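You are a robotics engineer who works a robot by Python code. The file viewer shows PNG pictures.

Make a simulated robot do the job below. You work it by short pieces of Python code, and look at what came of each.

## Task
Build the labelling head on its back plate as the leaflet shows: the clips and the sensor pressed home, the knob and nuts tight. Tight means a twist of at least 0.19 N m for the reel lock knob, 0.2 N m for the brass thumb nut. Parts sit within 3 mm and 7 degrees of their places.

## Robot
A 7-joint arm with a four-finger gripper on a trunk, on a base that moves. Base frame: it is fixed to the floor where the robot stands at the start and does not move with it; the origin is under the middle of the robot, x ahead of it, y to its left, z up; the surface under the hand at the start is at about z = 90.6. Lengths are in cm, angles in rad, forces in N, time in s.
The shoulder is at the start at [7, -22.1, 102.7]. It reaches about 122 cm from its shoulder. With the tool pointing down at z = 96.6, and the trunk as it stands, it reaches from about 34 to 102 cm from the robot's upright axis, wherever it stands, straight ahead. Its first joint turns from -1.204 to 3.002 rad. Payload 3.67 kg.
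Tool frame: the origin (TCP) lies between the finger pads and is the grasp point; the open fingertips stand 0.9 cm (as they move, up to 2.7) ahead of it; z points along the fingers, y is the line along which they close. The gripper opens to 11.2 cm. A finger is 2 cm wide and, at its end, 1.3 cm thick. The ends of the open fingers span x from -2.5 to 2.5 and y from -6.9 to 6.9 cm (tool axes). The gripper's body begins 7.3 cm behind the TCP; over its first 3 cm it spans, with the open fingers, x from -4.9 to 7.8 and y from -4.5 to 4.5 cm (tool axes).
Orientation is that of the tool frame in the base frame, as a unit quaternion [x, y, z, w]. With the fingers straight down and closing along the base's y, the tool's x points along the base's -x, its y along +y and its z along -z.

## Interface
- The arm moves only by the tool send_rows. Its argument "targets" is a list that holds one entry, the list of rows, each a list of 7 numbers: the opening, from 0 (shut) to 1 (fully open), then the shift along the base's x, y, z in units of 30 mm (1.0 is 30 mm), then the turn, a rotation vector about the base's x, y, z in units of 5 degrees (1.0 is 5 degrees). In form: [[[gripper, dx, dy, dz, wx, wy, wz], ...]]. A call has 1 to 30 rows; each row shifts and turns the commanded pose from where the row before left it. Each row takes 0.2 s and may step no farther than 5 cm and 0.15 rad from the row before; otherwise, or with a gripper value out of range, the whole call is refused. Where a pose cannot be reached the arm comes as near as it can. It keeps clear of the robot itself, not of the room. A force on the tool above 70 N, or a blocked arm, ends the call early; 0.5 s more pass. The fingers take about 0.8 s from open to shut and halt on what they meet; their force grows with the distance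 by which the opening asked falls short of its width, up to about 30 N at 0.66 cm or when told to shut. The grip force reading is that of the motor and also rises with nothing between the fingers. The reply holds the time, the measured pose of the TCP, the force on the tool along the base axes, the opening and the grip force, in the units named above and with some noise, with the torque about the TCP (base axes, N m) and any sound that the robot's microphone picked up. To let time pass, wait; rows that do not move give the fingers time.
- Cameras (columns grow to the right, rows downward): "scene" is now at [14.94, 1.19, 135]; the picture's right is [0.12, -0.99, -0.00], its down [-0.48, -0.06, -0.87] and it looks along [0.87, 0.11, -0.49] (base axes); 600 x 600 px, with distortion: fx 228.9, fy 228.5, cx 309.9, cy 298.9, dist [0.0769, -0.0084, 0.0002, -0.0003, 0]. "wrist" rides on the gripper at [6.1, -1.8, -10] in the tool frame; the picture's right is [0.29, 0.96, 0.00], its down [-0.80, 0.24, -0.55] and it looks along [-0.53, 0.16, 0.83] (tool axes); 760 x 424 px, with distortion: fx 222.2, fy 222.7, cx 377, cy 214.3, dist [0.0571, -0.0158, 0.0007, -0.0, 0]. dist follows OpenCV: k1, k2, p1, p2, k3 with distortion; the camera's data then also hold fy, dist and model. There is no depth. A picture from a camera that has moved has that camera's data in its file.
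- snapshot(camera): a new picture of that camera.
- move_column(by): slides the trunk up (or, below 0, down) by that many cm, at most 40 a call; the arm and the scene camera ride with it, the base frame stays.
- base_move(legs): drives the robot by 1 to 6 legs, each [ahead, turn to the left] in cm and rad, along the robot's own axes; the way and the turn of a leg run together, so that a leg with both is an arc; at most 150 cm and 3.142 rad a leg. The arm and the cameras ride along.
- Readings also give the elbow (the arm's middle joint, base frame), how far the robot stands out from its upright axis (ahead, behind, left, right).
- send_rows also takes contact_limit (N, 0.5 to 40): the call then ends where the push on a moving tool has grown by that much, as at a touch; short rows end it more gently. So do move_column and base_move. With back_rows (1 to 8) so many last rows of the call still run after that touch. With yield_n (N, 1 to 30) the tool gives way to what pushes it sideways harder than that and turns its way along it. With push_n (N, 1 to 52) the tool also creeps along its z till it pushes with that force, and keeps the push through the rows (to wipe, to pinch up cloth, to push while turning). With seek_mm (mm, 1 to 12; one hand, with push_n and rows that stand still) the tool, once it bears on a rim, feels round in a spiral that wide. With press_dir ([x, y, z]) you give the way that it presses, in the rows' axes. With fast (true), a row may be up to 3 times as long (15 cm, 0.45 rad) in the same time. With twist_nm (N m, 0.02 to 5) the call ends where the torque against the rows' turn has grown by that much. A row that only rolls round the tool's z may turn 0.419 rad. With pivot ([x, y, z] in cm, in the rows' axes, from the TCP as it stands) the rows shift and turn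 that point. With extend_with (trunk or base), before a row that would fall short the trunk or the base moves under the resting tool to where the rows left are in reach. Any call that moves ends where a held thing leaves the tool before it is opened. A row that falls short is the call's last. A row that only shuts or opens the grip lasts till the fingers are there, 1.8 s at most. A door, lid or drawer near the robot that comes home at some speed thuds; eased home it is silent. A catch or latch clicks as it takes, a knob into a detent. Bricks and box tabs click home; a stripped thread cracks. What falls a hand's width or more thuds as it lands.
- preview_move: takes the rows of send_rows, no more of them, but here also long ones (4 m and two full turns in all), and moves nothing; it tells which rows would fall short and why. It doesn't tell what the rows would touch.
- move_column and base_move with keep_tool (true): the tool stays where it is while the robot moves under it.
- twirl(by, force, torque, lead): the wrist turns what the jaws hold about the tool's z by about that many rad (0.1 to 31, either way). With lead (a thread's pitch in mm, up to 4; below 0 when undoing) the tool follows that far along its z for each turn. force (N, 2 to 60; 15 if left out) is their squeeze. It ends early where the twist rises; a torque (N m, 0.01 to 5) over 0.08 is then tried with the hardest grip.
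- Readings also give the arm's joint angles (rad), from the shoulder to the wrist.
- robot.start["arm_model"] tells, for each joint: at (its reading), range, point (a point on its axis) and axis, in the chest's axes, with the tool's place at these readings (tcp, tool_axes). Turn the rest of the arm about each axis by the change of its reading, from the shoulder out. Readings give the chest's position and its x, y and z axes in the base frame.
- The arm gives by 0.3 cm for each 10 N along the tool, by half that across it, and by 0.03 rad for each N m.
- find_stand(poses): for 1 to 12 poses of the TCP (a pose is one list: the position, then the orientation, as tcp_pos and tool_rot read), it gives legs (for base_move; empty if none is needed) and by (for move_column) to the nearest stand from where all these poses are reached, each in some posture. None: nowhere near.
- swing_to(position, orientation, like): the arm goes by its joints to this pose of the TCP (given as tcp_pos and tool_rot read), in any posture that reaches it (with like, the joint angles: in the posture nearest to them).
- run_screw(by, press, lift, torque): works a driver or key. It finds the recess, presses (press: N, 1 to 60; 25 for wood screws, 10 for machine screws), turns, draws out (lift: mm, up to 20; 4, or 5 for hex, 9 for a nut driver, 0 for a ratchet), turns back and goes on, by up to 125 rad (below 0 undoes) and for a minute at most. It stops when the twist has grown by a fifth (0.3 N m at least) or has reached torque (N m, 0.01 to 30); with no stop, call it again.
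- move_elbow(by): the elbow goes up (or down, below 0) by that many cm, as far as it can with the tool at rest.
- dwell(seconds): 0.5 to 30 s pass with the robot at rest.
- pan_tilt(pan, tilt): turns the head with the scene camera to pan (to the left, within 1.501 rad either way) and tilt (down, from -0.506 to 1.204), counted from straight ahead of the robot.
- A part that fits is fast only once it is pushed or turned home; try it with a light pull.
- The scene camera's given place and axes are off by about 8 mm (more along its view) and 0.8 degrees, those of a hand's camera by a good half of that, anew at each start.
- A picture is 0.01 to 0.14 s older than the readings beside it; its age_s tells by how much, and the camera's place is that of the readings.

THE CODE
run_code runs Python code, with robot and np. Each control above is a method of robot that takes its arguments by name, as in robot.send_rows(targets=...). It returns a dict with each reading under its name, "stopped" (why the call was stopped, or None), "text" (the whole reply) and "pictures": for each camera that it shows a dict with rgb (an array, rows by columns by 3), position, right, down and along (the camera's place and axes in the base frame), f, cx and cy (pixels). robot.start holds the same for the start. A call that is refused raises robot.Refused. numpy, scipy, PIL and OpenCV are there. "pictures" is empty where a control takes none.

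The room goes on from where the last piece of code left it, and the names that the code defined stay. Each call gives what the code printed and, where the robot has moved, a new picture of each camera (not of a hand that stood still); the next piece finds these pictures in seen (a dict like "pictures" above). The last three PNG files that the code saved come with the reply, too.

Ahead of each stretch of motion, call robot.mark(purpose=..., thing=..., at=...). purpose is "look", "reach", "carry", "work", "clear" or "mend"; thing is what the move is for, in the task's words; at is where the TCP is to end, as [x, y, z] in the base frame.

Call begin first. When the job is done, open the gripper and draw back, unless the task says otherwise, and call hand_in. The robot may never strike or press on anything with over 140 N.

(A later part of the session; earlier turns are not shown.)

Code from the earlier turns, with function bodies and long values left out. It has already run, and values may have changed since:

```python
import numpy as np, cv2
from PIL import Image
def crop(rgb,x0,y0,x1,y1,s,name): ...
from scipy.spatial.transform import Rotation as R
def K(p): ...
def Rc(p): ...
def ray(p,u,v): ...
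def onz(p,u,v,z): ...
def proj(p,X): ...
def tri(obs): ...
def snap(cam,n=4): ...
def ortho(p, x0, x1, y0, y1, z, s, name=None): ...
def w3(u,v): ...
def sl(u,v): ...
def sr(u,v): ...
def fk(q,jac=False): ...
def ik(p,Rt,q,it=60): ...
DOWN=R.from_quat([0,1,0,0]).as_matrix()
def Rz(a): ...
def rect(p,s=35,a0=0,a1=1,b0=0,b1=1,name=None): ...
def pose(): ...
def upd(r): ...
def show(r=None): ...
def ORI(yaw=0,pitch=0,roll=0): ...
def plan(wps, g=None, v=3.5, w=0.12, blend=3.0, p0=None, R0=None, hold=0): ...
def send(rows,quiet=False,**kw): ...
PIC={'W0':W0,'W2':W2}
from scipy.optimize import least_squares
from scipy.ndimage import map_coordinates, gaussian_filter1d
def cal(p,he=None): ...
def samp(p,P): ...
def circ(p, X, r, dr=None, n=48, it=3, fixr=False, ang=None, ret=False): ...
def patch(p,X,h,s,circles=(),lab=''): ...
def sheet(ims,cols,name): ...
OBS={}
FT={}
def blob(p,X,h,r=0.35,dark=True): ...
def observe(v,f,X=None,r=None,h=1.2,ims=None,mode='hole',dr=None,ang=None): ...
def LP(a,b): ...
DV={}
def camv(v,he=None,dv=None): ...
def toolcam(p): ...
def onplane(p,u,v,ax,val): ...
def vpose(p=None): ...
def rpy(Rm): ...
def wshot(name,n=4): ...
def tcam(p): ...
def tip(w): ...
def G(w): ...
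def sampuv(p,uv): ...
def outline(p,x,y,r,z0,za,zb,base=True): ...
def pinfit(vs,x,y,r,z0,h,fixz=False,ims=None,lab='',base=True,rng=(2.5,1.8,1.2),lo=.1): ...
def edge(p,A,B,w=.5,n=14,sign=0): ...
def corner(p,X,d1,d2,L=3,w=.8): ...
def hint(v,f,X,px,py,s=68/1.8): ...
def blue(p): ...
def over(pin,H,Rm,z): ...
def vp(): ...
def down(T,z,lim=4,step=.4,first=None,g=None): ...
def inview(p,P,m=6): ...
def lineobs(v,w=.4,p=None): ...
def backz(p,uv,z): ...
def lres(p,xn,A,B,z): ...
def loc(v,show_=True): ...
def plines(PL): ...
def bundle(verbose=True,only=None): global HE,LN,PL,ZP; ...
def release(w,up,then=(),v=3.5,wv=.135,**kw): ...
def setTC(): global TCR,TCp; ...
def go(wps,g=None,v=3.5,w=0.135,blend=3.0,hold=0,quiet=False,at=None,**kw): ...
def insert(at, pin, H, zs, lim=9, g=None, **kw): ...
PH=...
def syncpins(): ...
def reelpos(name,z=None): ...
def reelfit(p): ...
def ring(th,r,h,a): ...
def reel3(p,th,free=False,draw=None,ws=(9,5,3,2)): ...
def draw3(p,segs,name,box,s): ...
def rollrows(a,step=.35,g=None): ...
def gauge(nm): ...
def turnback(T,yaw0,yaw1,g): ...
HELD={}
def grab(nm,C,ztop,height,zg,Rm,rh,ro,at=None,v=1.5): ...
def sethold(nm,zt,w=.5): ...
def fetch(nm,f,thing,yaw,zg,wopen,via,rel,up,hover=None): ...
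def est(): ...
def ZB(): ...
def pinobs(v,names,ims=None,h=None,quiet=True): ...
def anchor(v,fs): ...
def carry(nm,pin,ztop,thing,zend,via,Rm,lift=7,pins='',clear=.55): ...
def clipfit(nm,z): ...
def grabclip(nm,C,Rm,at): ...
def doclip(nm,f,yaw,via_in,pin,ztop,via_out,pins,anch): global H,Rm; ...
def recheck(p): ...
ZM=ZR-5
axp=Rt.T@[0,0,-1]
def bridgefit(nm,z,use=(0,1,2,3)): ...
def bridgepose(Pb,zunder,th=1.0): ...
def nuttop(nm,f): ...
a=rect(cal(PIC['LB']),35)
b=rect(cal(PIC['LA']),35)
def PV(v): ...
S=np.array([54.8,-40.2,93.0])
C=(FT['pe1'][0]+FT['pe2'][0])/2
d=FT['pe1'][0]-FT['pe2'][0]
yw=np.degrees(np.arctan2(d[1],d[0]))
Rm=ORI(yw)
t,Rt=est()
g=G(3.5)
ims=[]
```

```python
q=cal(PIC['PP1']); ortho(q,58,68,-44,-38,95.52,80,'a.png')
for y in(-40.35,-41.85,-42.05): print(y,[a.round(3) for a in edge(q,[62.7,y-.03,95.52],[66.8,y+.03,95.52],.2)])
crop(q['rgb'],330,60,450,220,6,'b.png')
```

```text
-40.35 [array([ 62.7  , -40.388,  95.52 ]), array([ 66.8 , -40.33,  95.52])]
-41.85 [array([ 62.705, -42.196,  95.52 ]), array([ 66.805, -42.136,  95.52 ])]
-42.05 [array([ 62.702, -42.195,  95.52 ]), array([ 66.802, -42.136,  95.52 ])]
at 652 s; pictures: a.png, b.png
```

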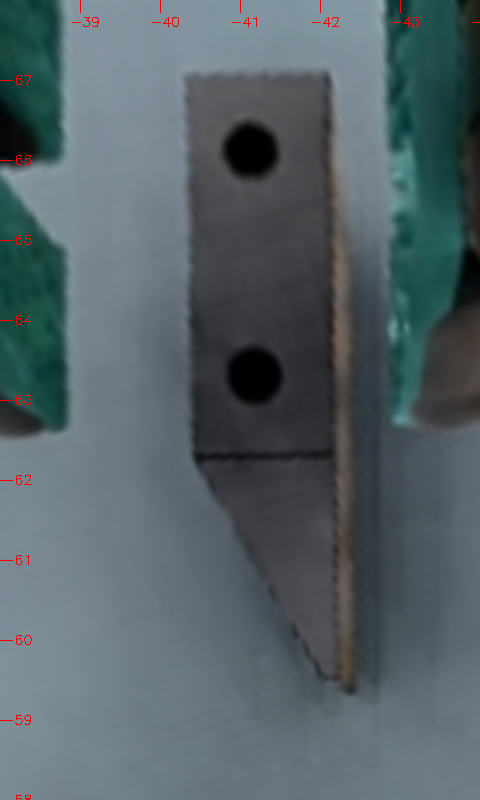

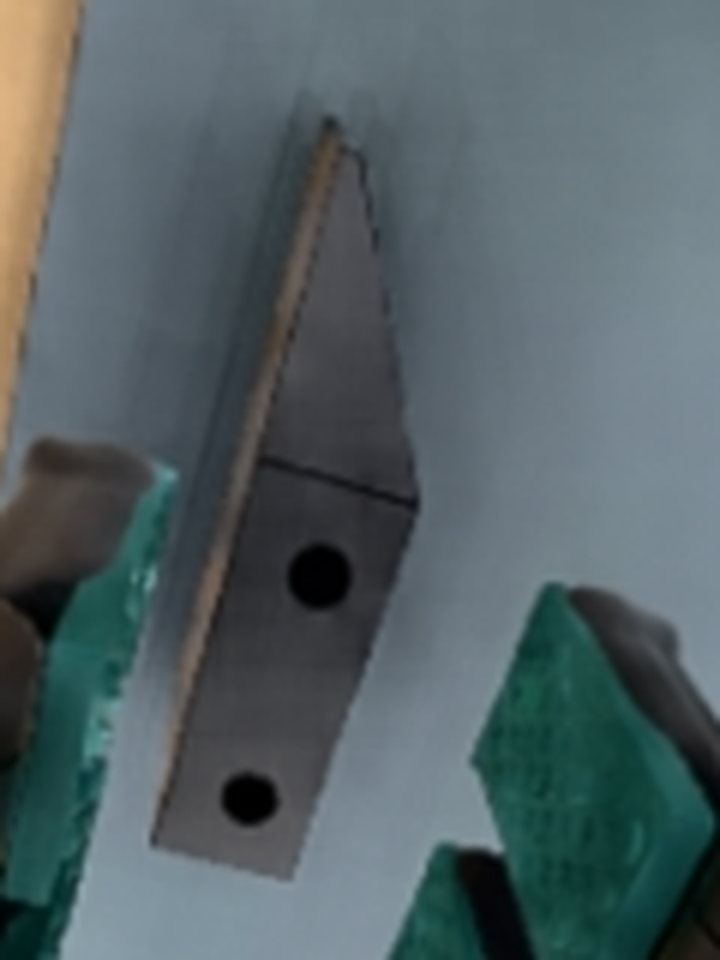

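```python
Rm=ORI(.87)
r=go([([64.70,-41.25,95.6],Rm)],v=1.5,contact_limit=4,at=(PIC['PP1']['tcp'],PIC['PP1']['Rt']),quiet=True); assert not r['stopped']
p=wshot('PP2'); ims=[]
for f in('pe1','pe2'): print(observe('PP2',f,h=.5,ims=ims))
send([[0,0,0,0,0,0,0]]); p=wshot('PP3')
for f in('pe1','pe2'): print(observe('PP3',f,h=.5,ims=ims))
sheet(ims,4,'a.png')
```

```text
PP2 vis tcp [ 64.7  -41.18  95.59] [0.13 0.02 0.57] | vis-read [-0.18  0.07 -0.27]
(array([ 66.03603717, -41.01375077,  95.51650837]), np.float64(0.3449688459362927), np.float64(0.005162489661498598))
(array([ 63.23138365, -41.06525928,  95.52257877]), np.float64(0.350914239467636), np.float64(0.0020395194680827566))
t 654.4 stop: None | p [64.93, -41.23, 95.9] rpy [ 0.1 -0.   0.6] F [-0.1, -0.1, -0.4] T [0.0, -0.04, 0.02] w 1.79 gf 29.4
   > mean force: [-0.03, -0.42, -0.09]
   > joints allow a turn about the tool's z of: [4.538, -2.967]
PP3 vis tcp [ 64.67 -41.19  95.68] [0.16 0.13 0.61] | vis-read [-0.26  0.04 -0.22]
(array([ 65.97637926, -41.06725188,  95.51650837]), np.float64(0.3525630438985775), np.float64(0.003435958231534031))
(array([ 63.16979346, -41.10417858,  95.52257877]), np.float64(0.3552743755105347), np.float64(0.0027679521515390493))
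at 654 s; pictures: scene, wrist, a.png
```

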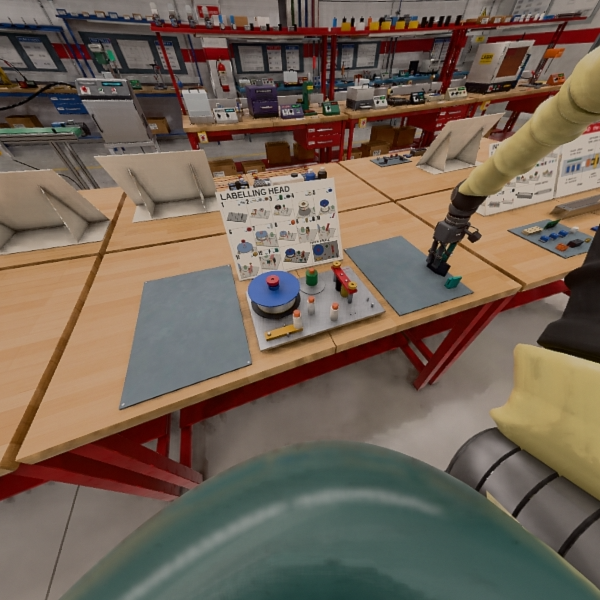

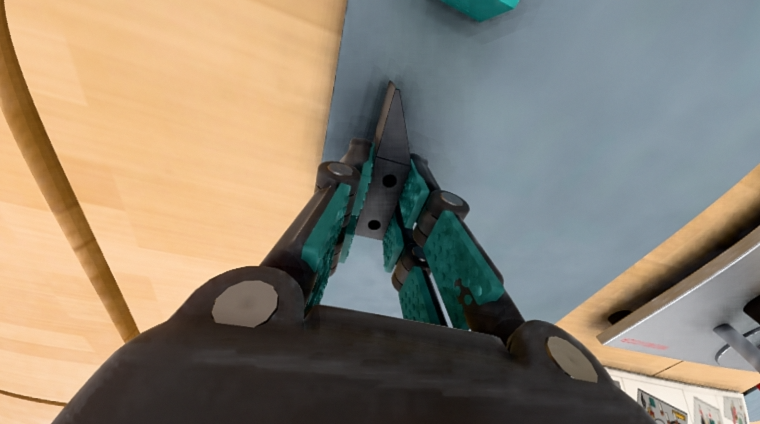

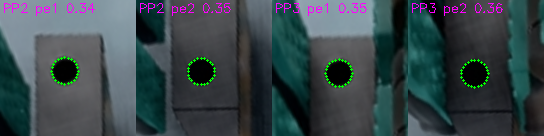

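```python
def peelfit(nm,z0=.15,guess=((-1.3,.1),(1.5,.1))):
    t=tcam(PIC[nm]); uv=[]
    for g_ in guess:
        c=circ(t,blob(t,[g_[0],g_[1],z0],.55,.34),.345,dr=.12); uv.append(proj(t,c[0])[0]); print('   hole',c[0].round(3),round(c[1],3))
    def pts(x): return np.array([[x[0]+s*1.4,x[1]+s*1.4*x[3],x[2]+s*1.4*x[4]] for s in(-1,1)])
    s=least_squares(lambda x:np.r_[(proj(t,pts(x))-uv).ravel()/.1,(x[4]+axp[0])/.002],[0,0,z0,0,0]); print('  peel',s.x.round(4),'res',np.abs(s.fun).max().round(1)); return pts(s.x)
Rt=PIC['PP3']['Rt']; axp=Rt.T@[0,0,-1]; print(axp, est()[1].T@[0,0,-1])
for nm in('PP2','PP3'): Pp=peelfit(nm)
Pp=peelfit('PP1',4.15)
t=tcam(PIC['PP3'])
for z in(0.05,.15,.25):
    print(z,[[a.round(3) for a in edge(t,[-2.0,y,z],[2.2,y,z],.15)] for y in(.89,)], [a.round(3) for a in edge(t,[2.8,-.9,z],[5,-.9,z],.12)])
ims=[]
for v in('V1','V2','V3'): pinobs(v,'peA peB',ims=ims)
print(PH)
```

```text
[-0.00219658 -0.0028695   0.99999347] [-0.00219658 -0.0028695   0.99999347]
   hole [-1.39   0.166  0.15 ] 0.348
   hole [1.434 0.144 0.15 ] 0.354
  peel [ 0.0643  0.1409  0.077  -0.0076  0.0022] res 0.0
   hole [-1.297  0.104  0.15 ] 0.352
   hole [1.507 0.097 0.15 ] 0.355
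  peel [ 0.1052  0.1009  0.1505 -0.0021  0.0022] res 0.0
   hole [-1.473 -0.088  4.15 ] 0.343
   hole [ 1.333 -0.079  4.15 ] 0.349
  peel [-6.1900e-02 -8.5400e-02  4.1315e+00  3.5000e-03  2.2000e-03] res 0.0
0.05 [[array([-2.  ,  0.79,  0.05]), array([2.2  , 0.942, 0.05 ])]] [array([ 2.8  , -0.908,  0.05 ]), array([ 5.   , -0.946,  0.05 ])]
0.15 [[array([-2.   ,  0.827,  0.15 ]), array([2.2  , 0.963, 0.15 ])]] [array([ 2.8  , -0.908,  0.15 ]), array([ 5.   , -0.933,  0.15 ])]
0.25 [[array([-2.   ,  0.864,  0.25 ]), array([2.2  , 0.973, 0.25 ])]] [array([ 2.8  , -0.889,  0.25 ]), array([ 5.   , -0.928,  0.25 ])]
  not used: ['peA']
  not used: ['peA', 'peB']
{'take': 4.5, 'postB': 3.5, 'postF': 3.5, 'rB': 4.2, 'rF': 4.2, 'g1': 4.5, 'g2': 4, 'peA': 0.9, 'peB': 0.9, 'spindle': 6, 'pivot': 1.3, 'stopA': 0.9, 'stopB': 0.9, 'dancer': 4}
at 654 s; pictures: none, as the robot has not moved
```

```python
Pp=peelfit('PP3')
tg={'peA':([57.555,-8.88,93.85],.25),'peB':([54.755,-8.88,93.85],.25),'sA':([54.24,-1.08,92.8],.18),'sB':([54.24,-2.68,92.8],.18)}
for f in('sA','sB'):
    ims=[]
    for v in DV:
        q=camv(v); X=np.array(tg[f][0]); d=np.linalg.norm(q['position']-X)
        if d<27 and inview(q,X[None],12).all():
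            ims.append(patch(q,X,.9,75,[(X,.2)],'%s %.0f'%(v,d)))
    sheet(ims,9,f+'.png')
ims=[]
for v in DV:
    for f in('peA','peB'):
        q=camv(v); X=np.array(tg[f][0]); d=np.linalg.norm(q['position']-X)
        if d<24 and inview(q,X[None],12).all():
            ims.append(patch(q,X,.9,75,[(X,.29)],'%s %s %.0f'%(v,f,d)))
sheet(ims,9,'pe.png')
```

```text
hole [-1.297  0.104  0.15 ] 0.352
   hole [1.507 0.097 0.15 ] 0.355
  peel [ 0.1052  0.1009  0.1505 -0.0021  0.0022] res 0.0
at 654 s; pictures: sA.png, sB.png, pe.png
```

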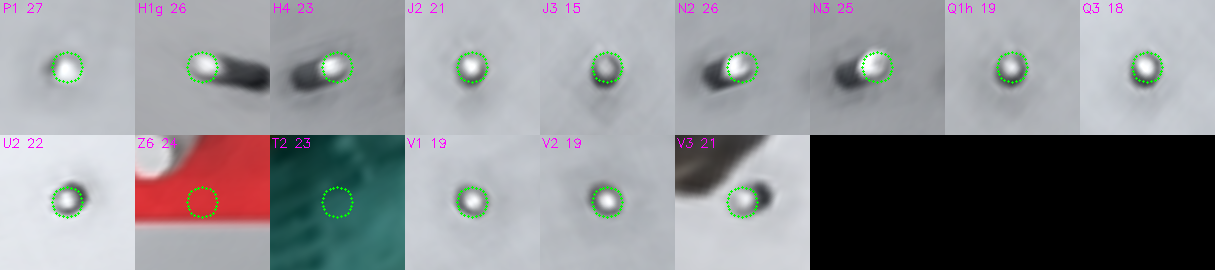

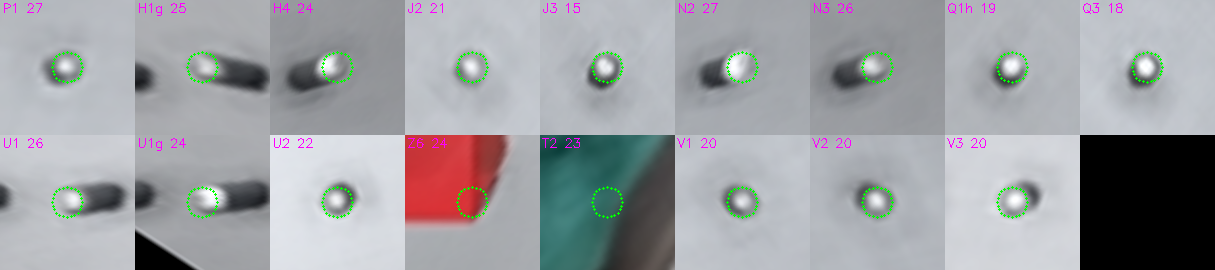

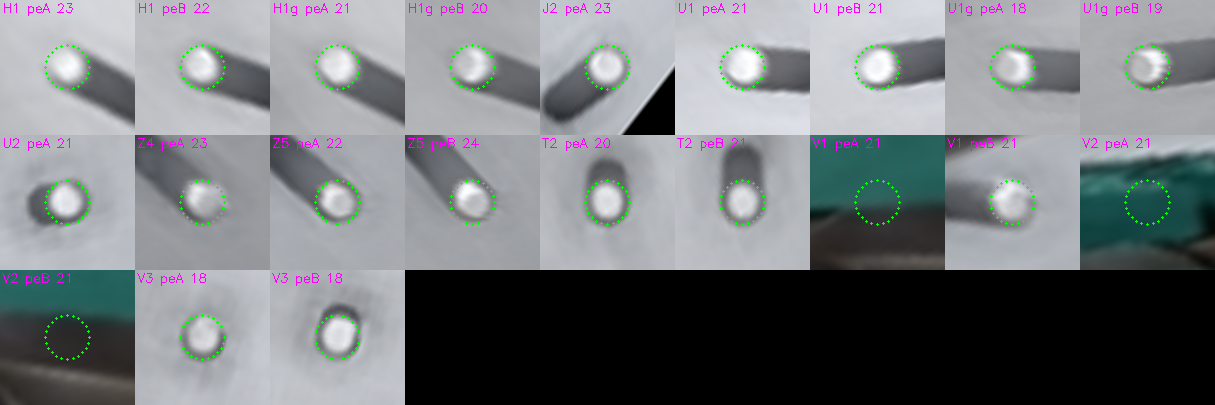

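```python
PC=np.array([56.155,-8.878]); 
Hp=np.array([Pp[:,0].mean()-.010,Pp[:,1].mean()-.008,5.17]); HELD.clear(); HELD['H']=Hp
dyaw=np.degrees((Pp[1,1]-Pp[0,1])/2.8)   # hole line in the tool
Rm=ORI(0); dd=Rm@(Pp[0]-Pp[1]); Rm=ORI(-np.degrees(np.arctan2(dd[1],dd[0]))); print(rpy(Rm), Rm@(Pp[0]-Pp[1]))
T=over(PC,Hp,Rm,93.85+.55+Hp[2]); t,Rt=est()
robot.mark(purpose='carry',thing='peel plate',at=[float(T[0]),float(T[1]),float(ZB()+Hp[2])])
r=go([(t+[0,0,5.7],Rt),(T+[0,0,1.9],Rm),(T,Rm)],blend=2,hold=1)
p=wshot('PP4'); pinobs('PP4','postF postB'); at=loc('PP4'); Pp2=peelfit('PP4'); print(T, at[0]+at[1]@Hp)
```

```text
[ 0.          0.         -0.11766924] [2.80000590e+00 8.85229980e-19 6.15042503e-03]
t 657.5 stop: None | p [56.35, -8.77, 99.58] rpy [-0.3 -0.2  0.1] F [-0.1, 0.6, -1.4] T [0.01, -0.01, 0.02] w 1.79 gf 30.2
   > joints allow a turn about the tool's z of: [2.443, -3.665]
PP4 vis tcp [56.29 -8.81 99.44] [-0.28 -0.4   0.05] | vis-read [-0.06 -0.04 -0.14]
  not used: ['postF', 'postB']
PP4 loc [56.334 -8.915 99.455] [-0.3  -0.41  0.08] dv [ 0.04 -0.11  0.01] sd [0.017 0.014 0.07 ] {'pf': (99, -0.01), 'pr': (14, 0.0)}
   hole [-1.294  0.106  0.15 ] 0.352
   hole [1.506 0.101 0.15 ] 0.354
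  peel [ 0.1009  0.1057  0.1599 -0.0014  0.0022] res 0.0
[56.25000548 -8.97108218 99.57      ] [56.27522167 -8.84888212 94.28361372]
at 658 s; pictures: scene, wrist
```

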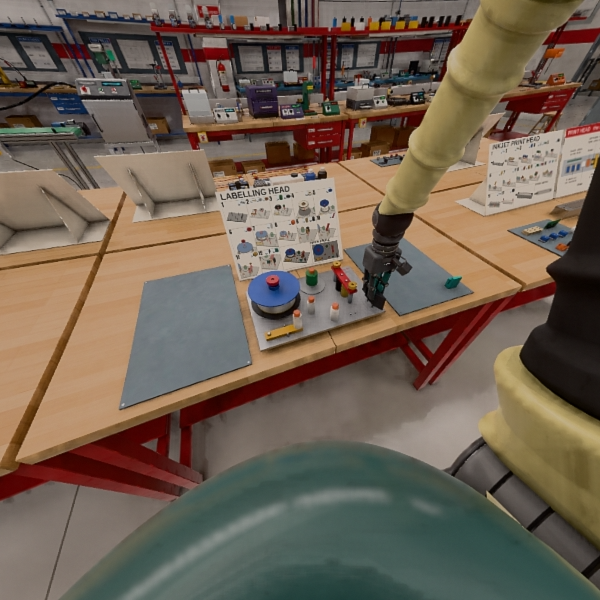

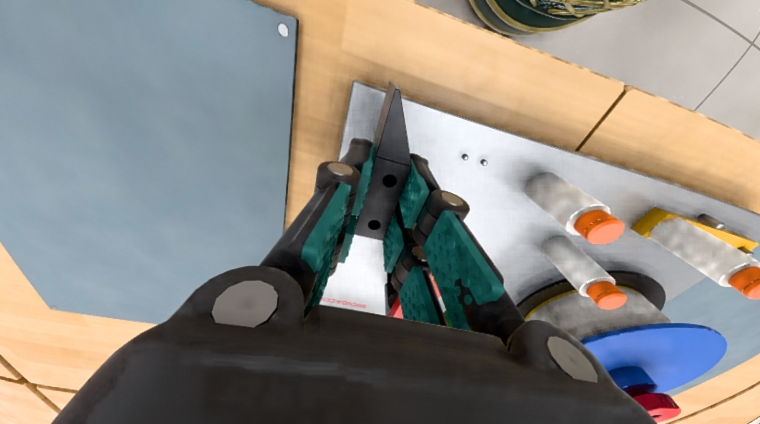

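```python
def studobs(v,f,X):
    q=camv(v); X=np.array(X,float); g=np.linspace(-.3,.3,41); 
    for it in range(3):
        P=np.stack(np.broadcast_arrays(X[0]+g[:,None],X[1]+g[None,:],X[2]),-1); I=samp(q,P).mean(2)
        rr=np.hypot(g[:,None],g[None,:]); m=rr<.17; w=np.clip(I-(I[m].min()+.5*(I[m].max()-I[m].min())),0,None)*m
        X[:2]+=[(w*g[:,None]).sum()/w.sum(),(w*g[None,:]).sum()/w.sum()]
    return X,proj(q,X)[0]
SO={}
for f in('sA','sB'):
    for v in('H4','J2','J3','N2','N3','Q1h','Q3','U2','V1','V2','V3','H1g')+(('U1','U1g') if f=='sB' else ()):
        X,u=studobs(v,f,tg[f][0]); SO[v,f]=u; print(f,v,X.round(3))
    vs=[v for v,ff in SO if ff==f]
    s=least_squares(lambda X:np.concatenate([proj(camv(v),X)[0]-SO[v,f] for v in vs]),tg[f][0],loss='soft_l1',f_scale=.2); print(f,s.x.round(3),np.abs(s.fun).mean())
    FT[f]=(s.x,.17)
    for k in [k for k in OBS if k[1]==f]: del OBS[k]
    for v in vs: OBS[v,f]=SO[v,f]
for f in('sA','sB'):
    X,u=studobs('PP4',f,FT[f][0]); print('PP4',f,(X-FT[f][0]).round(3)); OBS['PP4',f]=u
at=loc('PP4'); print(at[0]+at[1]@Hp)
```

```text
sA H4 [54.261 -0.988 92.8  ]
sA J2 [54.26  -1.064 92.8  ]
sA J3 [54.305 -1.028 92.8  ]
sA N2 [54.258 -0.976 92.8  ]
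sA N3 [54.297 -0.967 92.8  ]
sA Q1h [54.258 -1.059 92.8  ]
sA Q3 [54.254 -1.052 92.8  ]
sA U2 [54.269 -1.062 92.8  ]
sA V1 [54.26  -1.089 92.8  ]
sA V2 [54.26  -1.085 92.8  ]
sA V3 [54.302 -1.09  92.8  ]
sA H1g [54.284 -1.138 92.8  ]
sA [54.282 -1.054 92.728] 0.2752370862049087
sB H4 [54.272 -2.544 92.8  ]
sB J2 [54.249 -2.665 92.8  ]
sB J3 [54.253 -2.645 92.8  ]
sB N2 [54.257 -2.581 92.8  ]
sB N3 [54.263 -2.591 92.8  ]
sB Q1h [54.268 -2.675 92.8  ]
sB Q3 [54.255 -2.658 92.8  ]
sB U2 [54.276 -2.655 92.8  ]
sB V1 [54.258 -2.684 92.8  ]
sB V2 [54.265 -2.67  92.8  ]
sB V3 [54.273 -2.718 92.8  ]
sB H1g [54.254 -2.731 92.8  ]
sB U1 [54.282 -2.742 92.8  ]
sB U1g [54.326 -2.799 92.8  ]
sB [54.277 -2.663 92.717] 0.277901775721704
PP4 sA [-0.03  0.06  0.  ]
PP4 sB [-0.005  0.077  0.   ]
PP4 loc [56.352 -8.924 99.368] [-0.3  -0.41  0.09] dv [ 0.06 -0.12 -0.07] sd [0.014 0.012 0.033] {'pf': (99, 0.08), 'pr': (14, -0.05)}
[56.29355533 -8.85874513 94.19738491]
at 658 s; pictures: none, as the robot has not moved
```

```python
at=(np.array([56.343,-8.92,99.42]),at[1])
r=insert(at,PC,Hp,[(93.4,.14),(92.6,.25),(92.0,.12)],lim=6)
```

```text
corr [-0.13  -0.023] under 94.25
t 661.1 stop: None | p [56.32, -8.95, 97.54] rpy [-0.2 -0.2  0.1] F [1.6, -0.3, 3.7] T [0.04, 0.1, -0.01] w 1.79 gf 29.6
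   > joints allow a turn about the tool's z of: [2.618, -3.84]
underside now [56.16 -8.85 92.27]
at 661 s; pictures: scene, wrist
```

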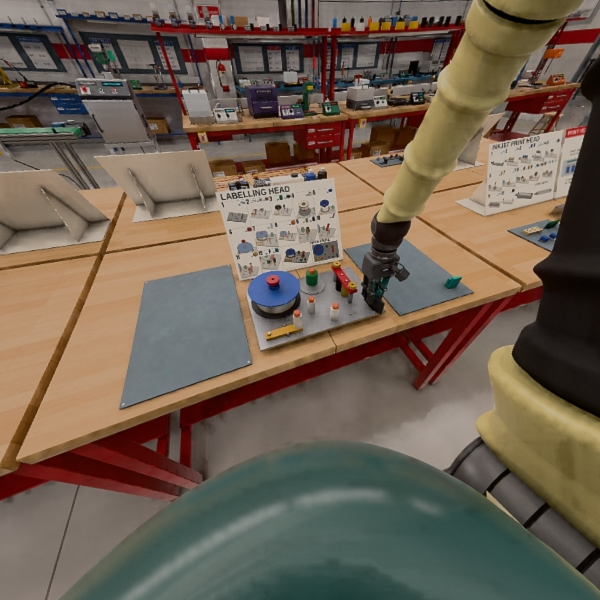

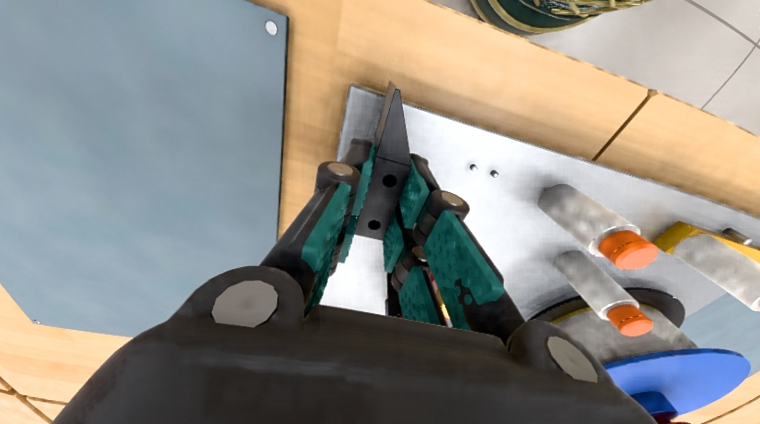

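```python
p=wshot('PP5'); loc('PP5')
for f in('sA','sB'):
    X,u=studobs('PP5',f,FT[f][0]); print('PP5',f,(X-FT[f][0]).round(3)); OBS['PP5',f]=u
at=loc('PP5'); Pq=peelfit('PP5'); print([ (at[0]+at[1]@a).round(2) for a in Pq])
S=np.array([54.8,-40.2,93.0]); ims=[]; WIN={}
for v in('R2','H1','J1','J1g','V1g','PP1'):
    q=PV(v); d=np.linalg.norm(q['position']-S); u=proj(q,S)[0]; h={'R2':42,'H1':95,'J1':45,'J1g':60,'V1g':110,'PP1':55}[v]; sc=225/h
    if v=='PP1': u=np.array([447,25.])
    M=np.array([[sc,0,225-sc*u[0]],[0,sc,225-sc*u[1]]]); WIN[v]=M; im=cv2.warpAffine(q['rgb'],M,(450,450),flags=cv2.INTER_CUBIC); cv2.putText(im,v,(2,14),0,.5,(255,0,255),1); ims.append(im)
sheet(ims,3,'a.png')
```

```text
PP5 vis tcp [56.3  -8.86 97.45] [-0.33 -0.26  0.06] | vis-read [-0.02  0.09 -0.09]
PP5 loc [56.27  -8.924 97.448] [-0.34 -0.26  0.09] dv [-0.03 -0.06  0.  ] sd [0.015 0.013 0.069] {'pf': (86, 0.0), 'pr': (11, 0.03)}
PP5 sA [-0.002  0.073  0.   ]
PP5 sB [0.032 0.068 0.   ]
PP5 loc [56.279 -8.933 97.361] [-0.35 -0.26  0.06] dv [-0.02 -0.07 -0.09] sd [0.012 0.011 0.027] {'pf': (87, 0.02), 'pr': (11, -0.03)}
   hole [-1.299  0.105  0.15 ] 0.35
   hole [1.509 0.103 0.15 ] 0.353
  peel [ 0.1141  0.1011  0.1344 -0.0005  0.0022] res 0.0
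[array([57.57, -8.83, 97.23]), array([54.77, -8.83, 97.22])]
at 661 s; pictures: a.png
```

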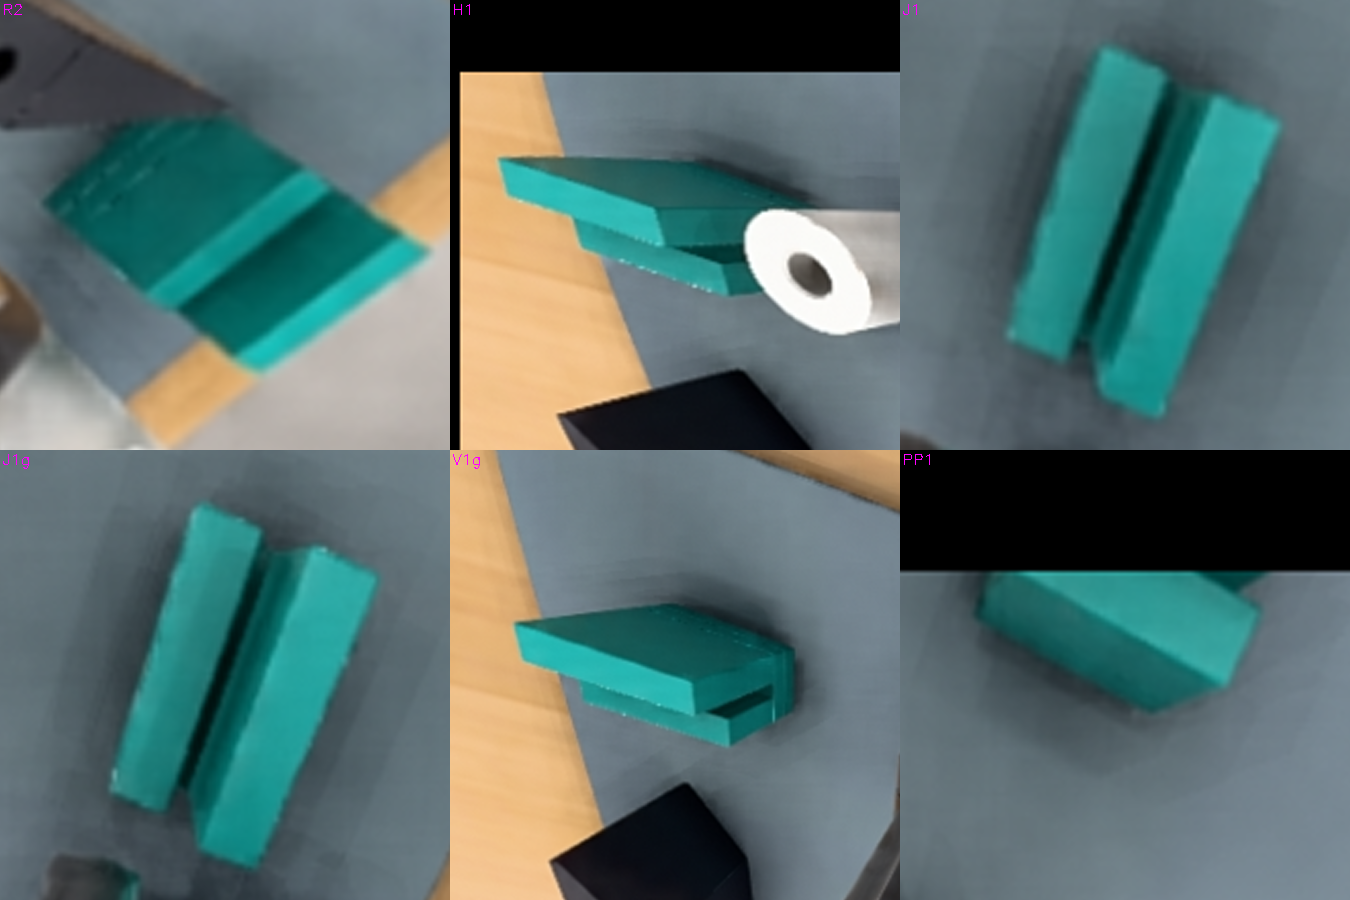

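```python
for v in('PP4','PP5'):
    for f in('sA','sB'): OBS.pop((v,f),None)
    loc(v)
def sboxes(s):
    L,W,t1,t2,h1,h2,hb=s
    return [(np.array([-W/2,-L/2,0]),np.array([-W/2+t1,L/2,h1])),(np.array([W/2-t2,-L/2,0]),np.array([W/2,L/2,h2])),(np.array([-W/2,-L/2,0]),np.array([W/2,L/2,hb]))]
def sedges(s,n=8):
    L,W,t1,t2,h1,h2,hb=s; E=[]
    prof=[(-W/2,0),(-W/2,h1),(-W/2+t1,h1),(-W/2+t1,hb),(W/2-t2,hb),(W/2-t2,h2),(W/2,h2),(W/2,0)]
    for i,(x,z) in enumerate(prof):
        x2,z2=prof[(i+1)%8]
        if i not in(3,4): E.append(([x,-L/2,z],[x,L/2,z]))
        for y in(-L/2,L/2):
            if i!=3: E.append(([x,y,z],[x2,y,z2]))
    P=[];D=[]
    for k,(a,b) in enumerate(E):
        a=np.array(a,float);b=np.array(b,float); short=abs(a[0]-b[0])>.1 and abs(a[0]-b[0])<1.2
        for u in (np.linspace(.3,.7,3) if short else np.linspace(.12,.88,n)): P.append(a+(b-a)*u); D.append((b-a)/np.linalg.norm(b-a))
    return np.array(P),np.array(D)
def svis(P,c,s):
    ok=np.ones(len(P),bool)
    for lo,hi in sboxes(s):
        lo=lo+.01;hi=hi-.01; d=c-P; d=np.where(abs(d)<1e-9,1e-9,d); a=(lo-P)/d; b=(hi-P)/d
        ok&=~(np.maximum(np.minimum(a,b).max(1),0)<np.maximum(a,b).min(1))
    return ok
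def sfit(cams,fun,x0,prior,rng=(5,3,2,1.5,1.5),mask=None,ims=None,labs=None,sig=.25):
    # fun(x,i)->(origin,Rot,shape) for camera i
    x=np.array(x0,float)
    for w in rng:
        ob=[]
        for i,q in enumerate(cams):
            o,Rr,s=fun(x,i); P,D=sedges(s); ok=svis(P,Rr.T@(q['position']-o),s); Pw=o+P@Rr.T
            ok&=inview(q,Pw,6); u=proj(q,Pw); d=proj(q,Pw+D@Rr.T*.02)-u; d/=np.linalg.norm(d,axis=1)[:,None]; n=np.stack([-d[:,1],d[:,0]],1)
            if mask: ok&=mask(i,P,u)
            ss=np.linspace(-w,w,25); I=sampuv(q,u[:,None]+n[:,None]*ss[None,:,None]); g=np.linalg.norm(gaussian_filter1d(I,.5/(ss[1]-ss[0]),axis=1,order=1,mode='nearest'),axis=2)/(ss[1]-ss[0])
            j=g.argmax(1); wt=np.clip(g.max(1)/20,0,1)*((j>0)&(j<24))*ok; ob.append((u+n*ss[j][:,None],n,wt,ok))
        def res(x):
            e=[]
            for i,(q,(u,n,wt,ok)) in enumerate(zip(cams,ob)):
                o,Rr,s=fun(x,i); a=(((proj(q,o+sedges(s)[0]@Rr.T)-u)*n).sum(1)*wt/sig)[wt>0]; e.append(np.sign(a)*np.sqrt(4*np.log1p(a*a/4)))
            return np.concatenate(e+[prior(x)])
        r=least_squares(res,x); x=r.x
    sd=np.sqrt(np.diag(np.linalg.inv(r.jac.T@r.jac)))
    if ims is not None:
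        for i,q in enumerate(cams):
            o,Rr,s=fun(x,i); uv=proj(q,o+sedges(s)[0]@Rr.T)[ob[i][3]]; c=(uv.max(0)+uv.min(0))/2; hh=(uv.max(0)-uv.min(0)).max()/2+10; sc=225/hh
            M=np.array([[sc,0,225-sc*c[0]],[0,sc,225-sc*c[1]]]); im=cv2.warpAffine(q['rgb'],M,(450,450),flags=cv2.INTER_CUBIC)
            for u in uv: cv2.circle(im,tuple(np.round(M@np.r_[u,1]).astype(int).tolist()),2,(255,0,0),-1)
            cv2.putText(im,labs[i],(2,14),0,.5,(255,0,255),1); ims.append(im)
    return x,sd
vs=['R2','H1','J1','J1g','V1g','PP1']; cams=[PV(v) for v in vs]
def fun(x,i): return np.array([x[0],x[1],ZM])+x[10+3*i:13+3*i],Rz(np.radians(x[2])),x[3:10]
x0=np.r_[54.8,-40.2,-3.5,3.2,2.0,.7,.7,4.5,3.4,.9,np.zeros(18)]
ims=[]; x,sd=sfit(cams,fun,x0,lambda x:np.r_[x[10:]/.04,(x[9]-.9)/.2],ims=ims,labs=vs); print(x[:10].round(3),sd[:10].round(3),x[10:].round(2)); sheet(ims,3,'a.png')
```

```text
PP4 loc [56.334 -8.915 99.455] [-0.3  -0.41  0.08] dv [ 0.04 -0.11  0.01] sd [0.017 0.014 0.07 ] {'pf': (99, -0.01), 'pr': (14, 0.0)}
PP5 loc [56.27  -8.924 97.448] [-0.34 -0.26  0.09] dv [-0.03 -0.06  0.  ] sd [0.015 0.013 0.069] {'pf': (86, 0.0), 'pr': (11, 0.03)}
[ 54.814 -40.135  -3.969   3.177   1.979   0.772   0.778   4.569   3.357
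   0.9  ] [0.017 0.017 0.053 0.004 0.004 0.003 0.004 0.009 0.009 0.2  ] [-0.03  0.02  0.04  0.03 -0.02 -0.02 -0.02 -0.04  0.04  0.02  0.05  0.03
  0.06 -0.01 -0.02 -0.06 -0.    0.03]
at 661 s; pictures: a.png
```

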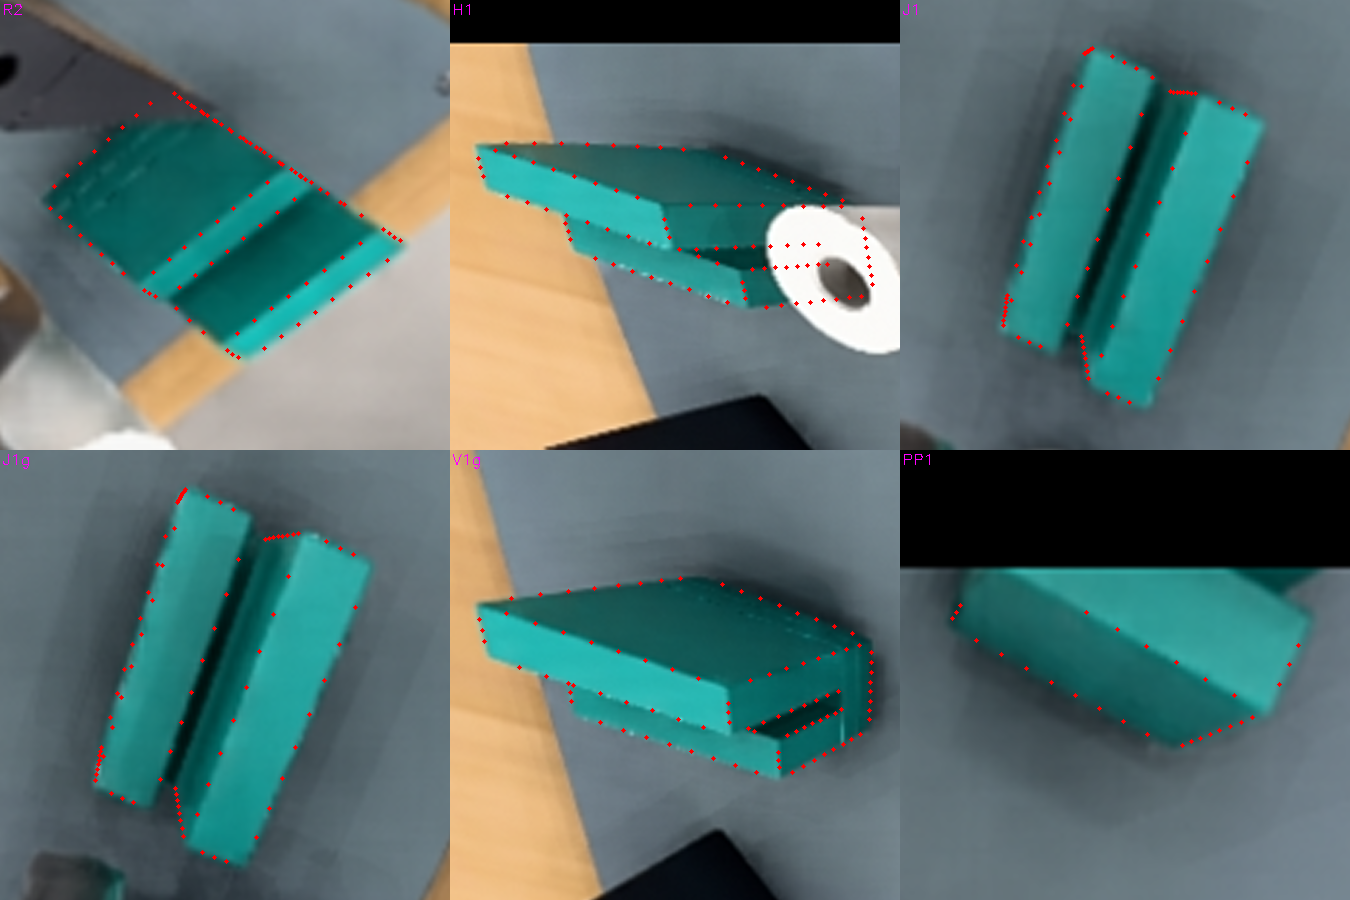

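```python
SS=x[3:10].copy(); SX=np.array([x[0],x[1],ZM]); SY=x[2]; Rm=ORI(SY)
t,Rt=est()
robot.mark(purpose='clear',thing='peel plate',at=[float(t[0]),float(t[1]),float(t[2]+4.5)])
send([[G(2.6),0,0,0,0,0,0]],quiet=True); t,Rt=est()
robot.mark(purpose='reach',thing='sensor',at=[float(SX[0]),float(SX[1]),94.2])
r=go([(t+[0,0,5],Rt,G(2.6)),([SX[0],SX[1],101.5],Rm,G(4.6)),([SX[0],SX[1],99.0],Rm,G(4.6))],blend=2,hold=1)
p=wshot('SE1')
def fun1(x,i): return np.array([x[0],x[1],ZM]),Rz(np.radians(x[2])),SS
ims=[]; x1,sd=sfit([p],fun1,[SX[0],SX[1],SY],lambda x:np.zeros(0),ims=ims,labs=['SE1']); print(x1.round(3),sd.round(3)); sheet(ims,1,'a.png')
```

```text
t 665.3 stop: None | p [54.83, -40.27, 98.85] rpy [ 0.1  0.1 -4. ] F [0.0, 0.9, 0.7] T [-0.01, 0.0, -0.03] w 4.5 gf 0.0
   > joints allow a turn about the tool's z of: [4.538, -2.967]
SE1 vis tcp [ 54.96 -40.04  98.75] [-0.03  0.06 -3.94] | vis-read [ 0.13  0.23 -0.1 ]
[ 54.978 -39.966  -2.247] [0.004 0.003 0.226]
at 665 s; pictures: scene, wrist, a.png
```

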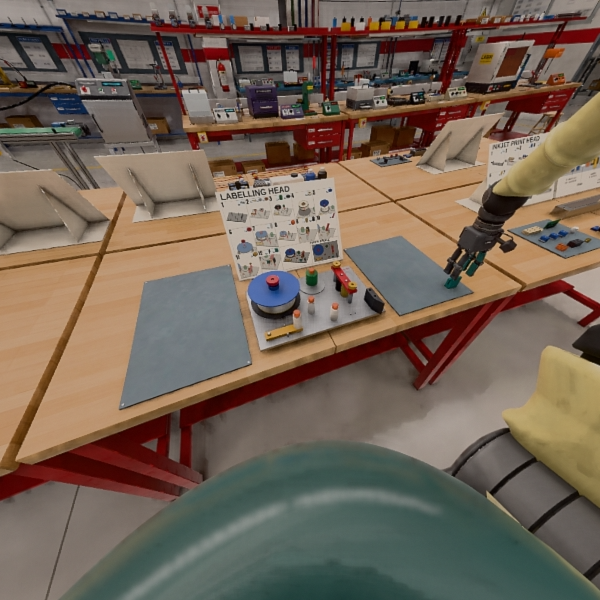

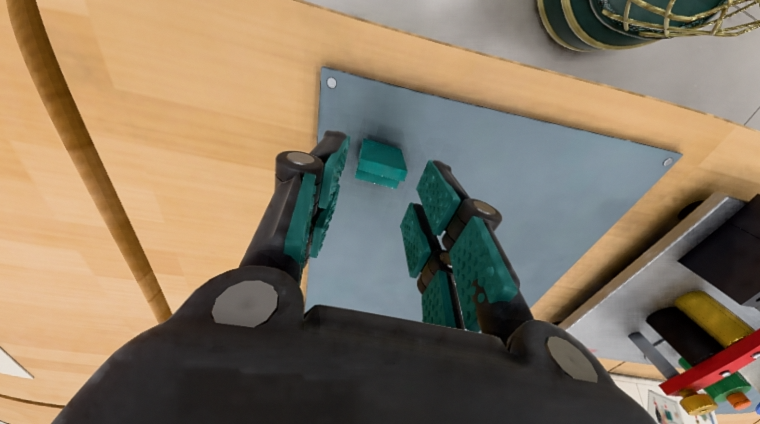

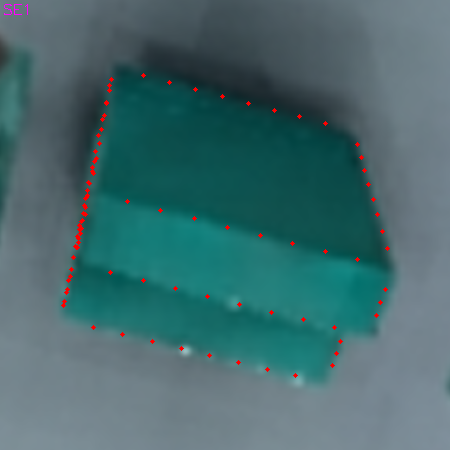

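```python
def fun2(x,i): return np.array([x[0],x[1],x[3]]),Rz(np.radians(x[2])),SS
x2,sd=sfit([p],fun2,[54.97,-39.97,SY,ZM],lambda x:np.r_[(x[2]-SY)/.15,(x[3]-ZM)/.08]); print(x2.round(3),sd.round(3))
at=(PIC['SE1']['tcp']+[0,0,ZM-x2[3]],PIC['SE1']['Rt'])
r=go([([x2[0],x2[1]+.015,94.15],Rm)],v=1.5,contact_limit=4,at=at,quiet=True); assert not r['stopped']
p=wshot('SE2')
send([[0,0,0,0,0,0,0]]); p=wshot('SE3')
crop(PIC['SE2']['rgb'],320,120,460,260,5,'a.png'); crop(PIC['SE3']['rgb'],320,120,460,260,5,'b.png')
```

```text
[ 54.97  -39.963  -3.73   90.543] [0.01  0.004 0.123 0.026]
SE2 vis tcp [ 54.9  -40.03  94.19] [-0.05 -0.01 -3.99] | vis-read [-0.02 -0.07 -0.01]
t 668.6 stop: None | p [54.93, -40.0, 94.26] rpy [ 0.1  0.2 -4. ] F [-0.6, -0.5, 0.2] T [0.01, -0.02, -0.01] w 3.22 gf 30.0
   > mean force: [0.0, -0.16, 0.58]
   > joints allow a turn about the tool's z of: [4.538, -2.967]
SE3 vis tcp [ 54.84 -40.04  94.26] [ 0.01  0.1  -4.06] | vis-read [-0.09 -0.04 -0.  ]
at 669 s; pictures: scene, wrist, a.png, b.png
```

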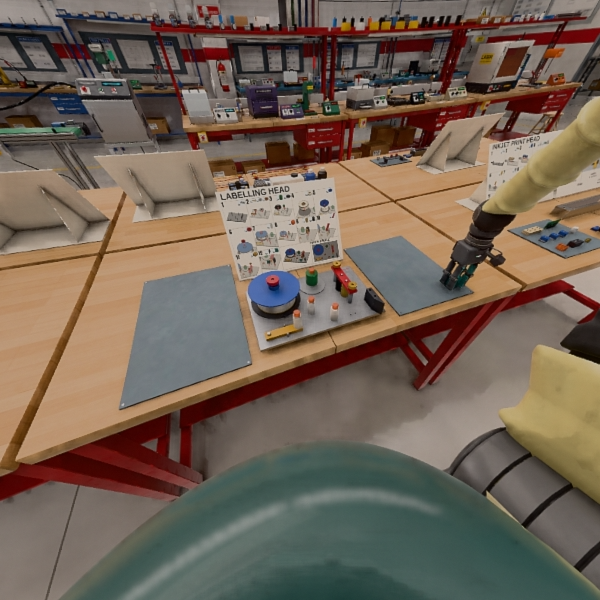

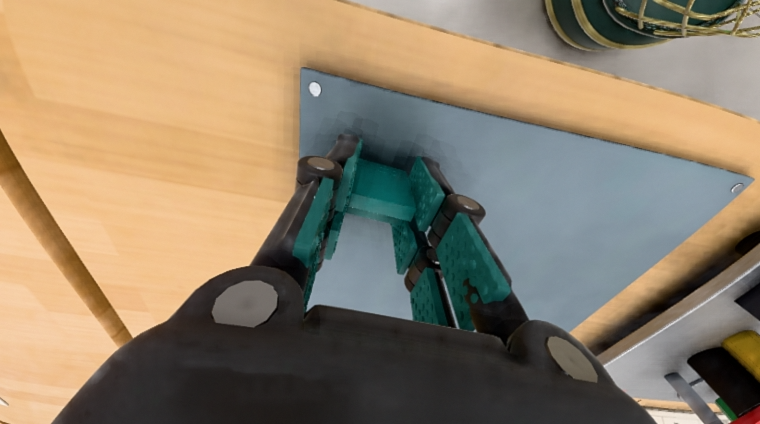

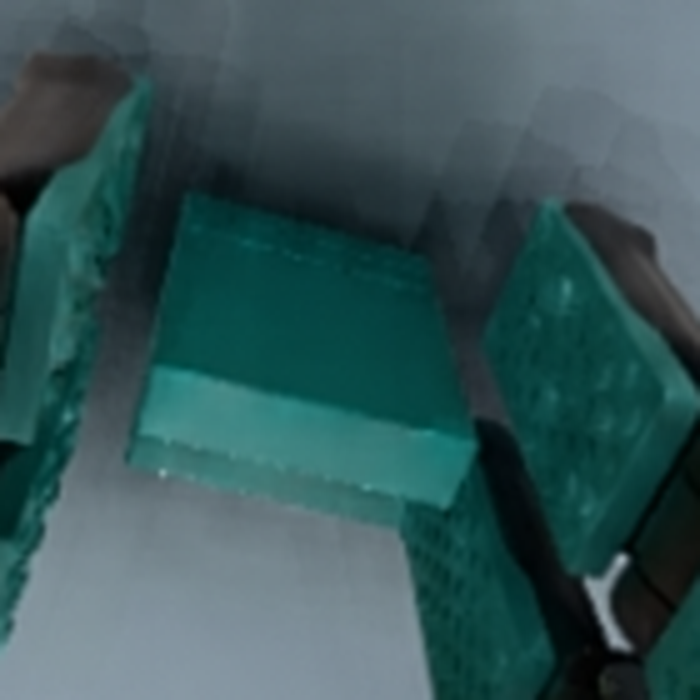

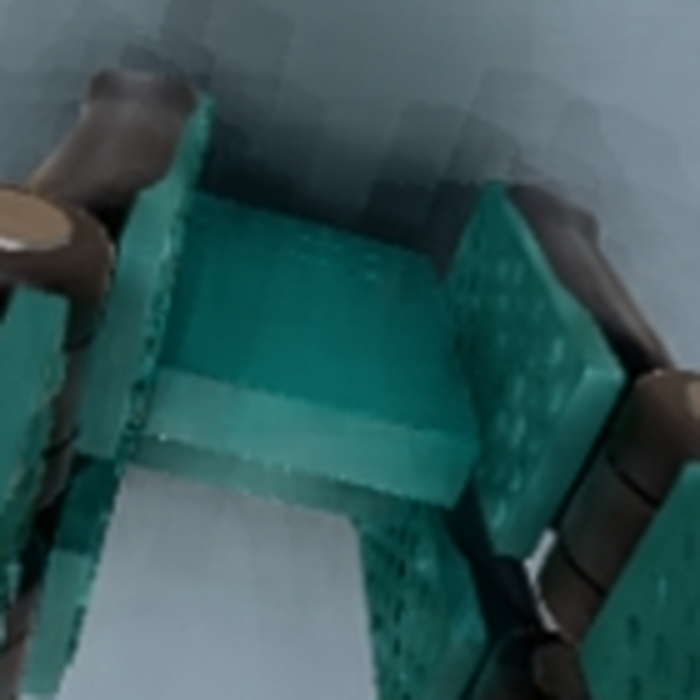

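```python
def funh(x,i): return x[:3],DOWN.T@R.from_rotvec(np.radians(x[3:6])).as_matrix(),SS
def handfit(nm,x0,pr,mask=None,ims=None,rng=(3,2,1.5,1.5)):
    x,sd=sfit([tcam(PIC[nm])],funh,x0,lambda x:(x-x0)/np.array(pr),rng=rng,mask=mask,ims=ims,labs=[nm]); print(nm,x.round(3),sd.round(3)); return x
ims=[]
xa=handfit('SE2',np.array([-.05,0,3.7,0,0,.1]),[1,1,.1,.15,.15,.4],ims=ims)
mk=lambda i,P,u:(abs(P[:,1])<1.3)|((P[:,1]>0)&(P[:,2]>4.0))
xb=handfit('SE3',xa,[1,.03,.05,.2,.3,.4],mask=mk,ims=ims,rng=(2,1.5,1.5))
xc=handfit('SE1',np.array([-.05,0,8.2,0,0,.1]),[1,1,.1,.15,.15,.4],ims=ims)
sheet(ims,3,'a.png')
```

```text
SE2 [-0.048 -0.085  3.613 -0.402 -0.042  0.247] [0.01  0.004 0.018 0.088 0.089 0.162]
SE3 [-0.026 -0.045  3.631 -0.514  0.251  0.336] [0.013 0.016 0.028 0.178 0.108 0.216]
SE1 [-4.000e-03  8.000e-02  8.218e+00 -4.800e-02  1.050e-01  7.910e-01] [0.011 0.006 0.027 0.099 0.101 0.194]
at 669 s; pictures: a.png
```

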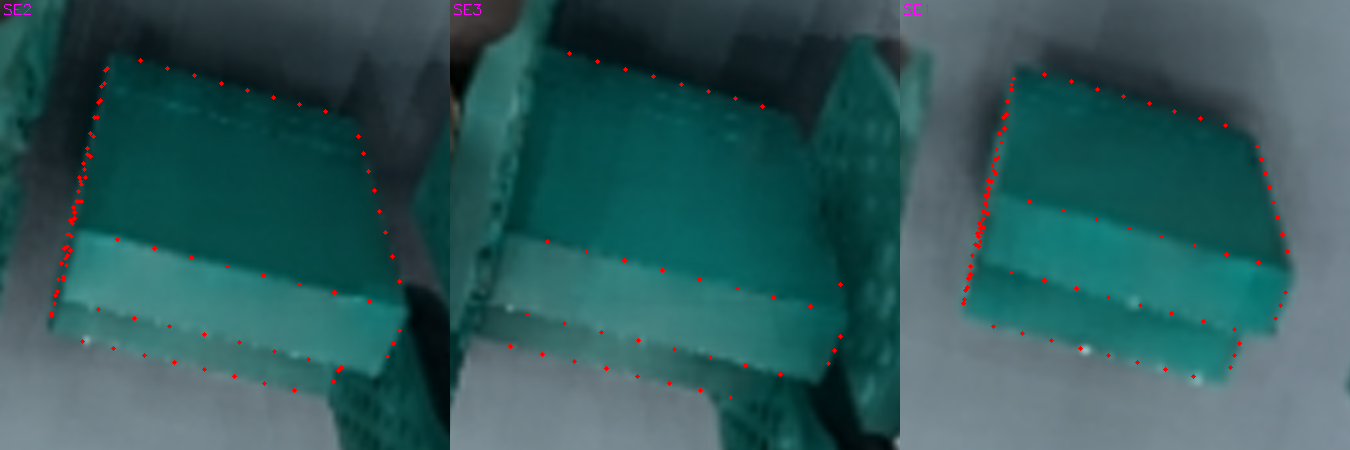

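```python
Hs=np.array([-.04,-.02,3.65]); HELD['H']=Hs; SC=np.array([54.262,-1.862]); Rm=ORI(-.15)
T=over(SC,Hs,Rm,92.85+.5+Hs[2]); t,Rt=est()
robot.mark(purpose='carry',thing='sensor',at=[float(T[0]),float(T[1]),float(ZB()+Hs[2])])
r=go([(t+[0,0,4],Rt),([T[0],-19,102.6],Rm),([T[0],T[1],102.6],Rm),(T+[0,0,1.5],Rm),(T,Rm)],blend=2,hold=1)
p=wshot('SE4'); at=loc('SE4'); ims=[]
xd=handfit('SE4',xb,[1,.03,.05,.2,.3,.4],mask=mk,ims=ims,rng=(2,1.5,1.5)); sheet(ims,1,'a.png'); print(T,at[0]+at[1]@Hs)
```

```text
t 672.4 stop: None | p [54.25, -1.87, 97.11] rpy [ 0.3  0.2 -0.7] F [-0.1, 0.1, -0.7] T [-0.02, 0.01, 0.02] w 3.22 gf 29.8
   > joints allow a turn about the tool's z of: [2.094, -4.014]
SE4 vis tcp [54.04 -1.85 97.  ] [ 0.24  0.16 -0.52] | vis-read [-0.21  0.02 -0.11]
SE4 loc [54.141 -1.794 96.993] [ 0.25  0.16 -0.52] dv [ 0.11  0.06 -0.01] sd [0.021 0.037 0.06 ] {'pf': (80, -0.01), 'pr': (9, -0.12)}
SE4 [-0.03  -0.031  3.652 -0.484  0.274  0.07 ] [0.014 0.017 0.028 0.178 0.111 0.21 ]
[54.2220525  -1.84189535 97.        ] [54.17100038 -1.7983195  93.34268671]
at 672 s; pictures: scene, wrist, a.png
```

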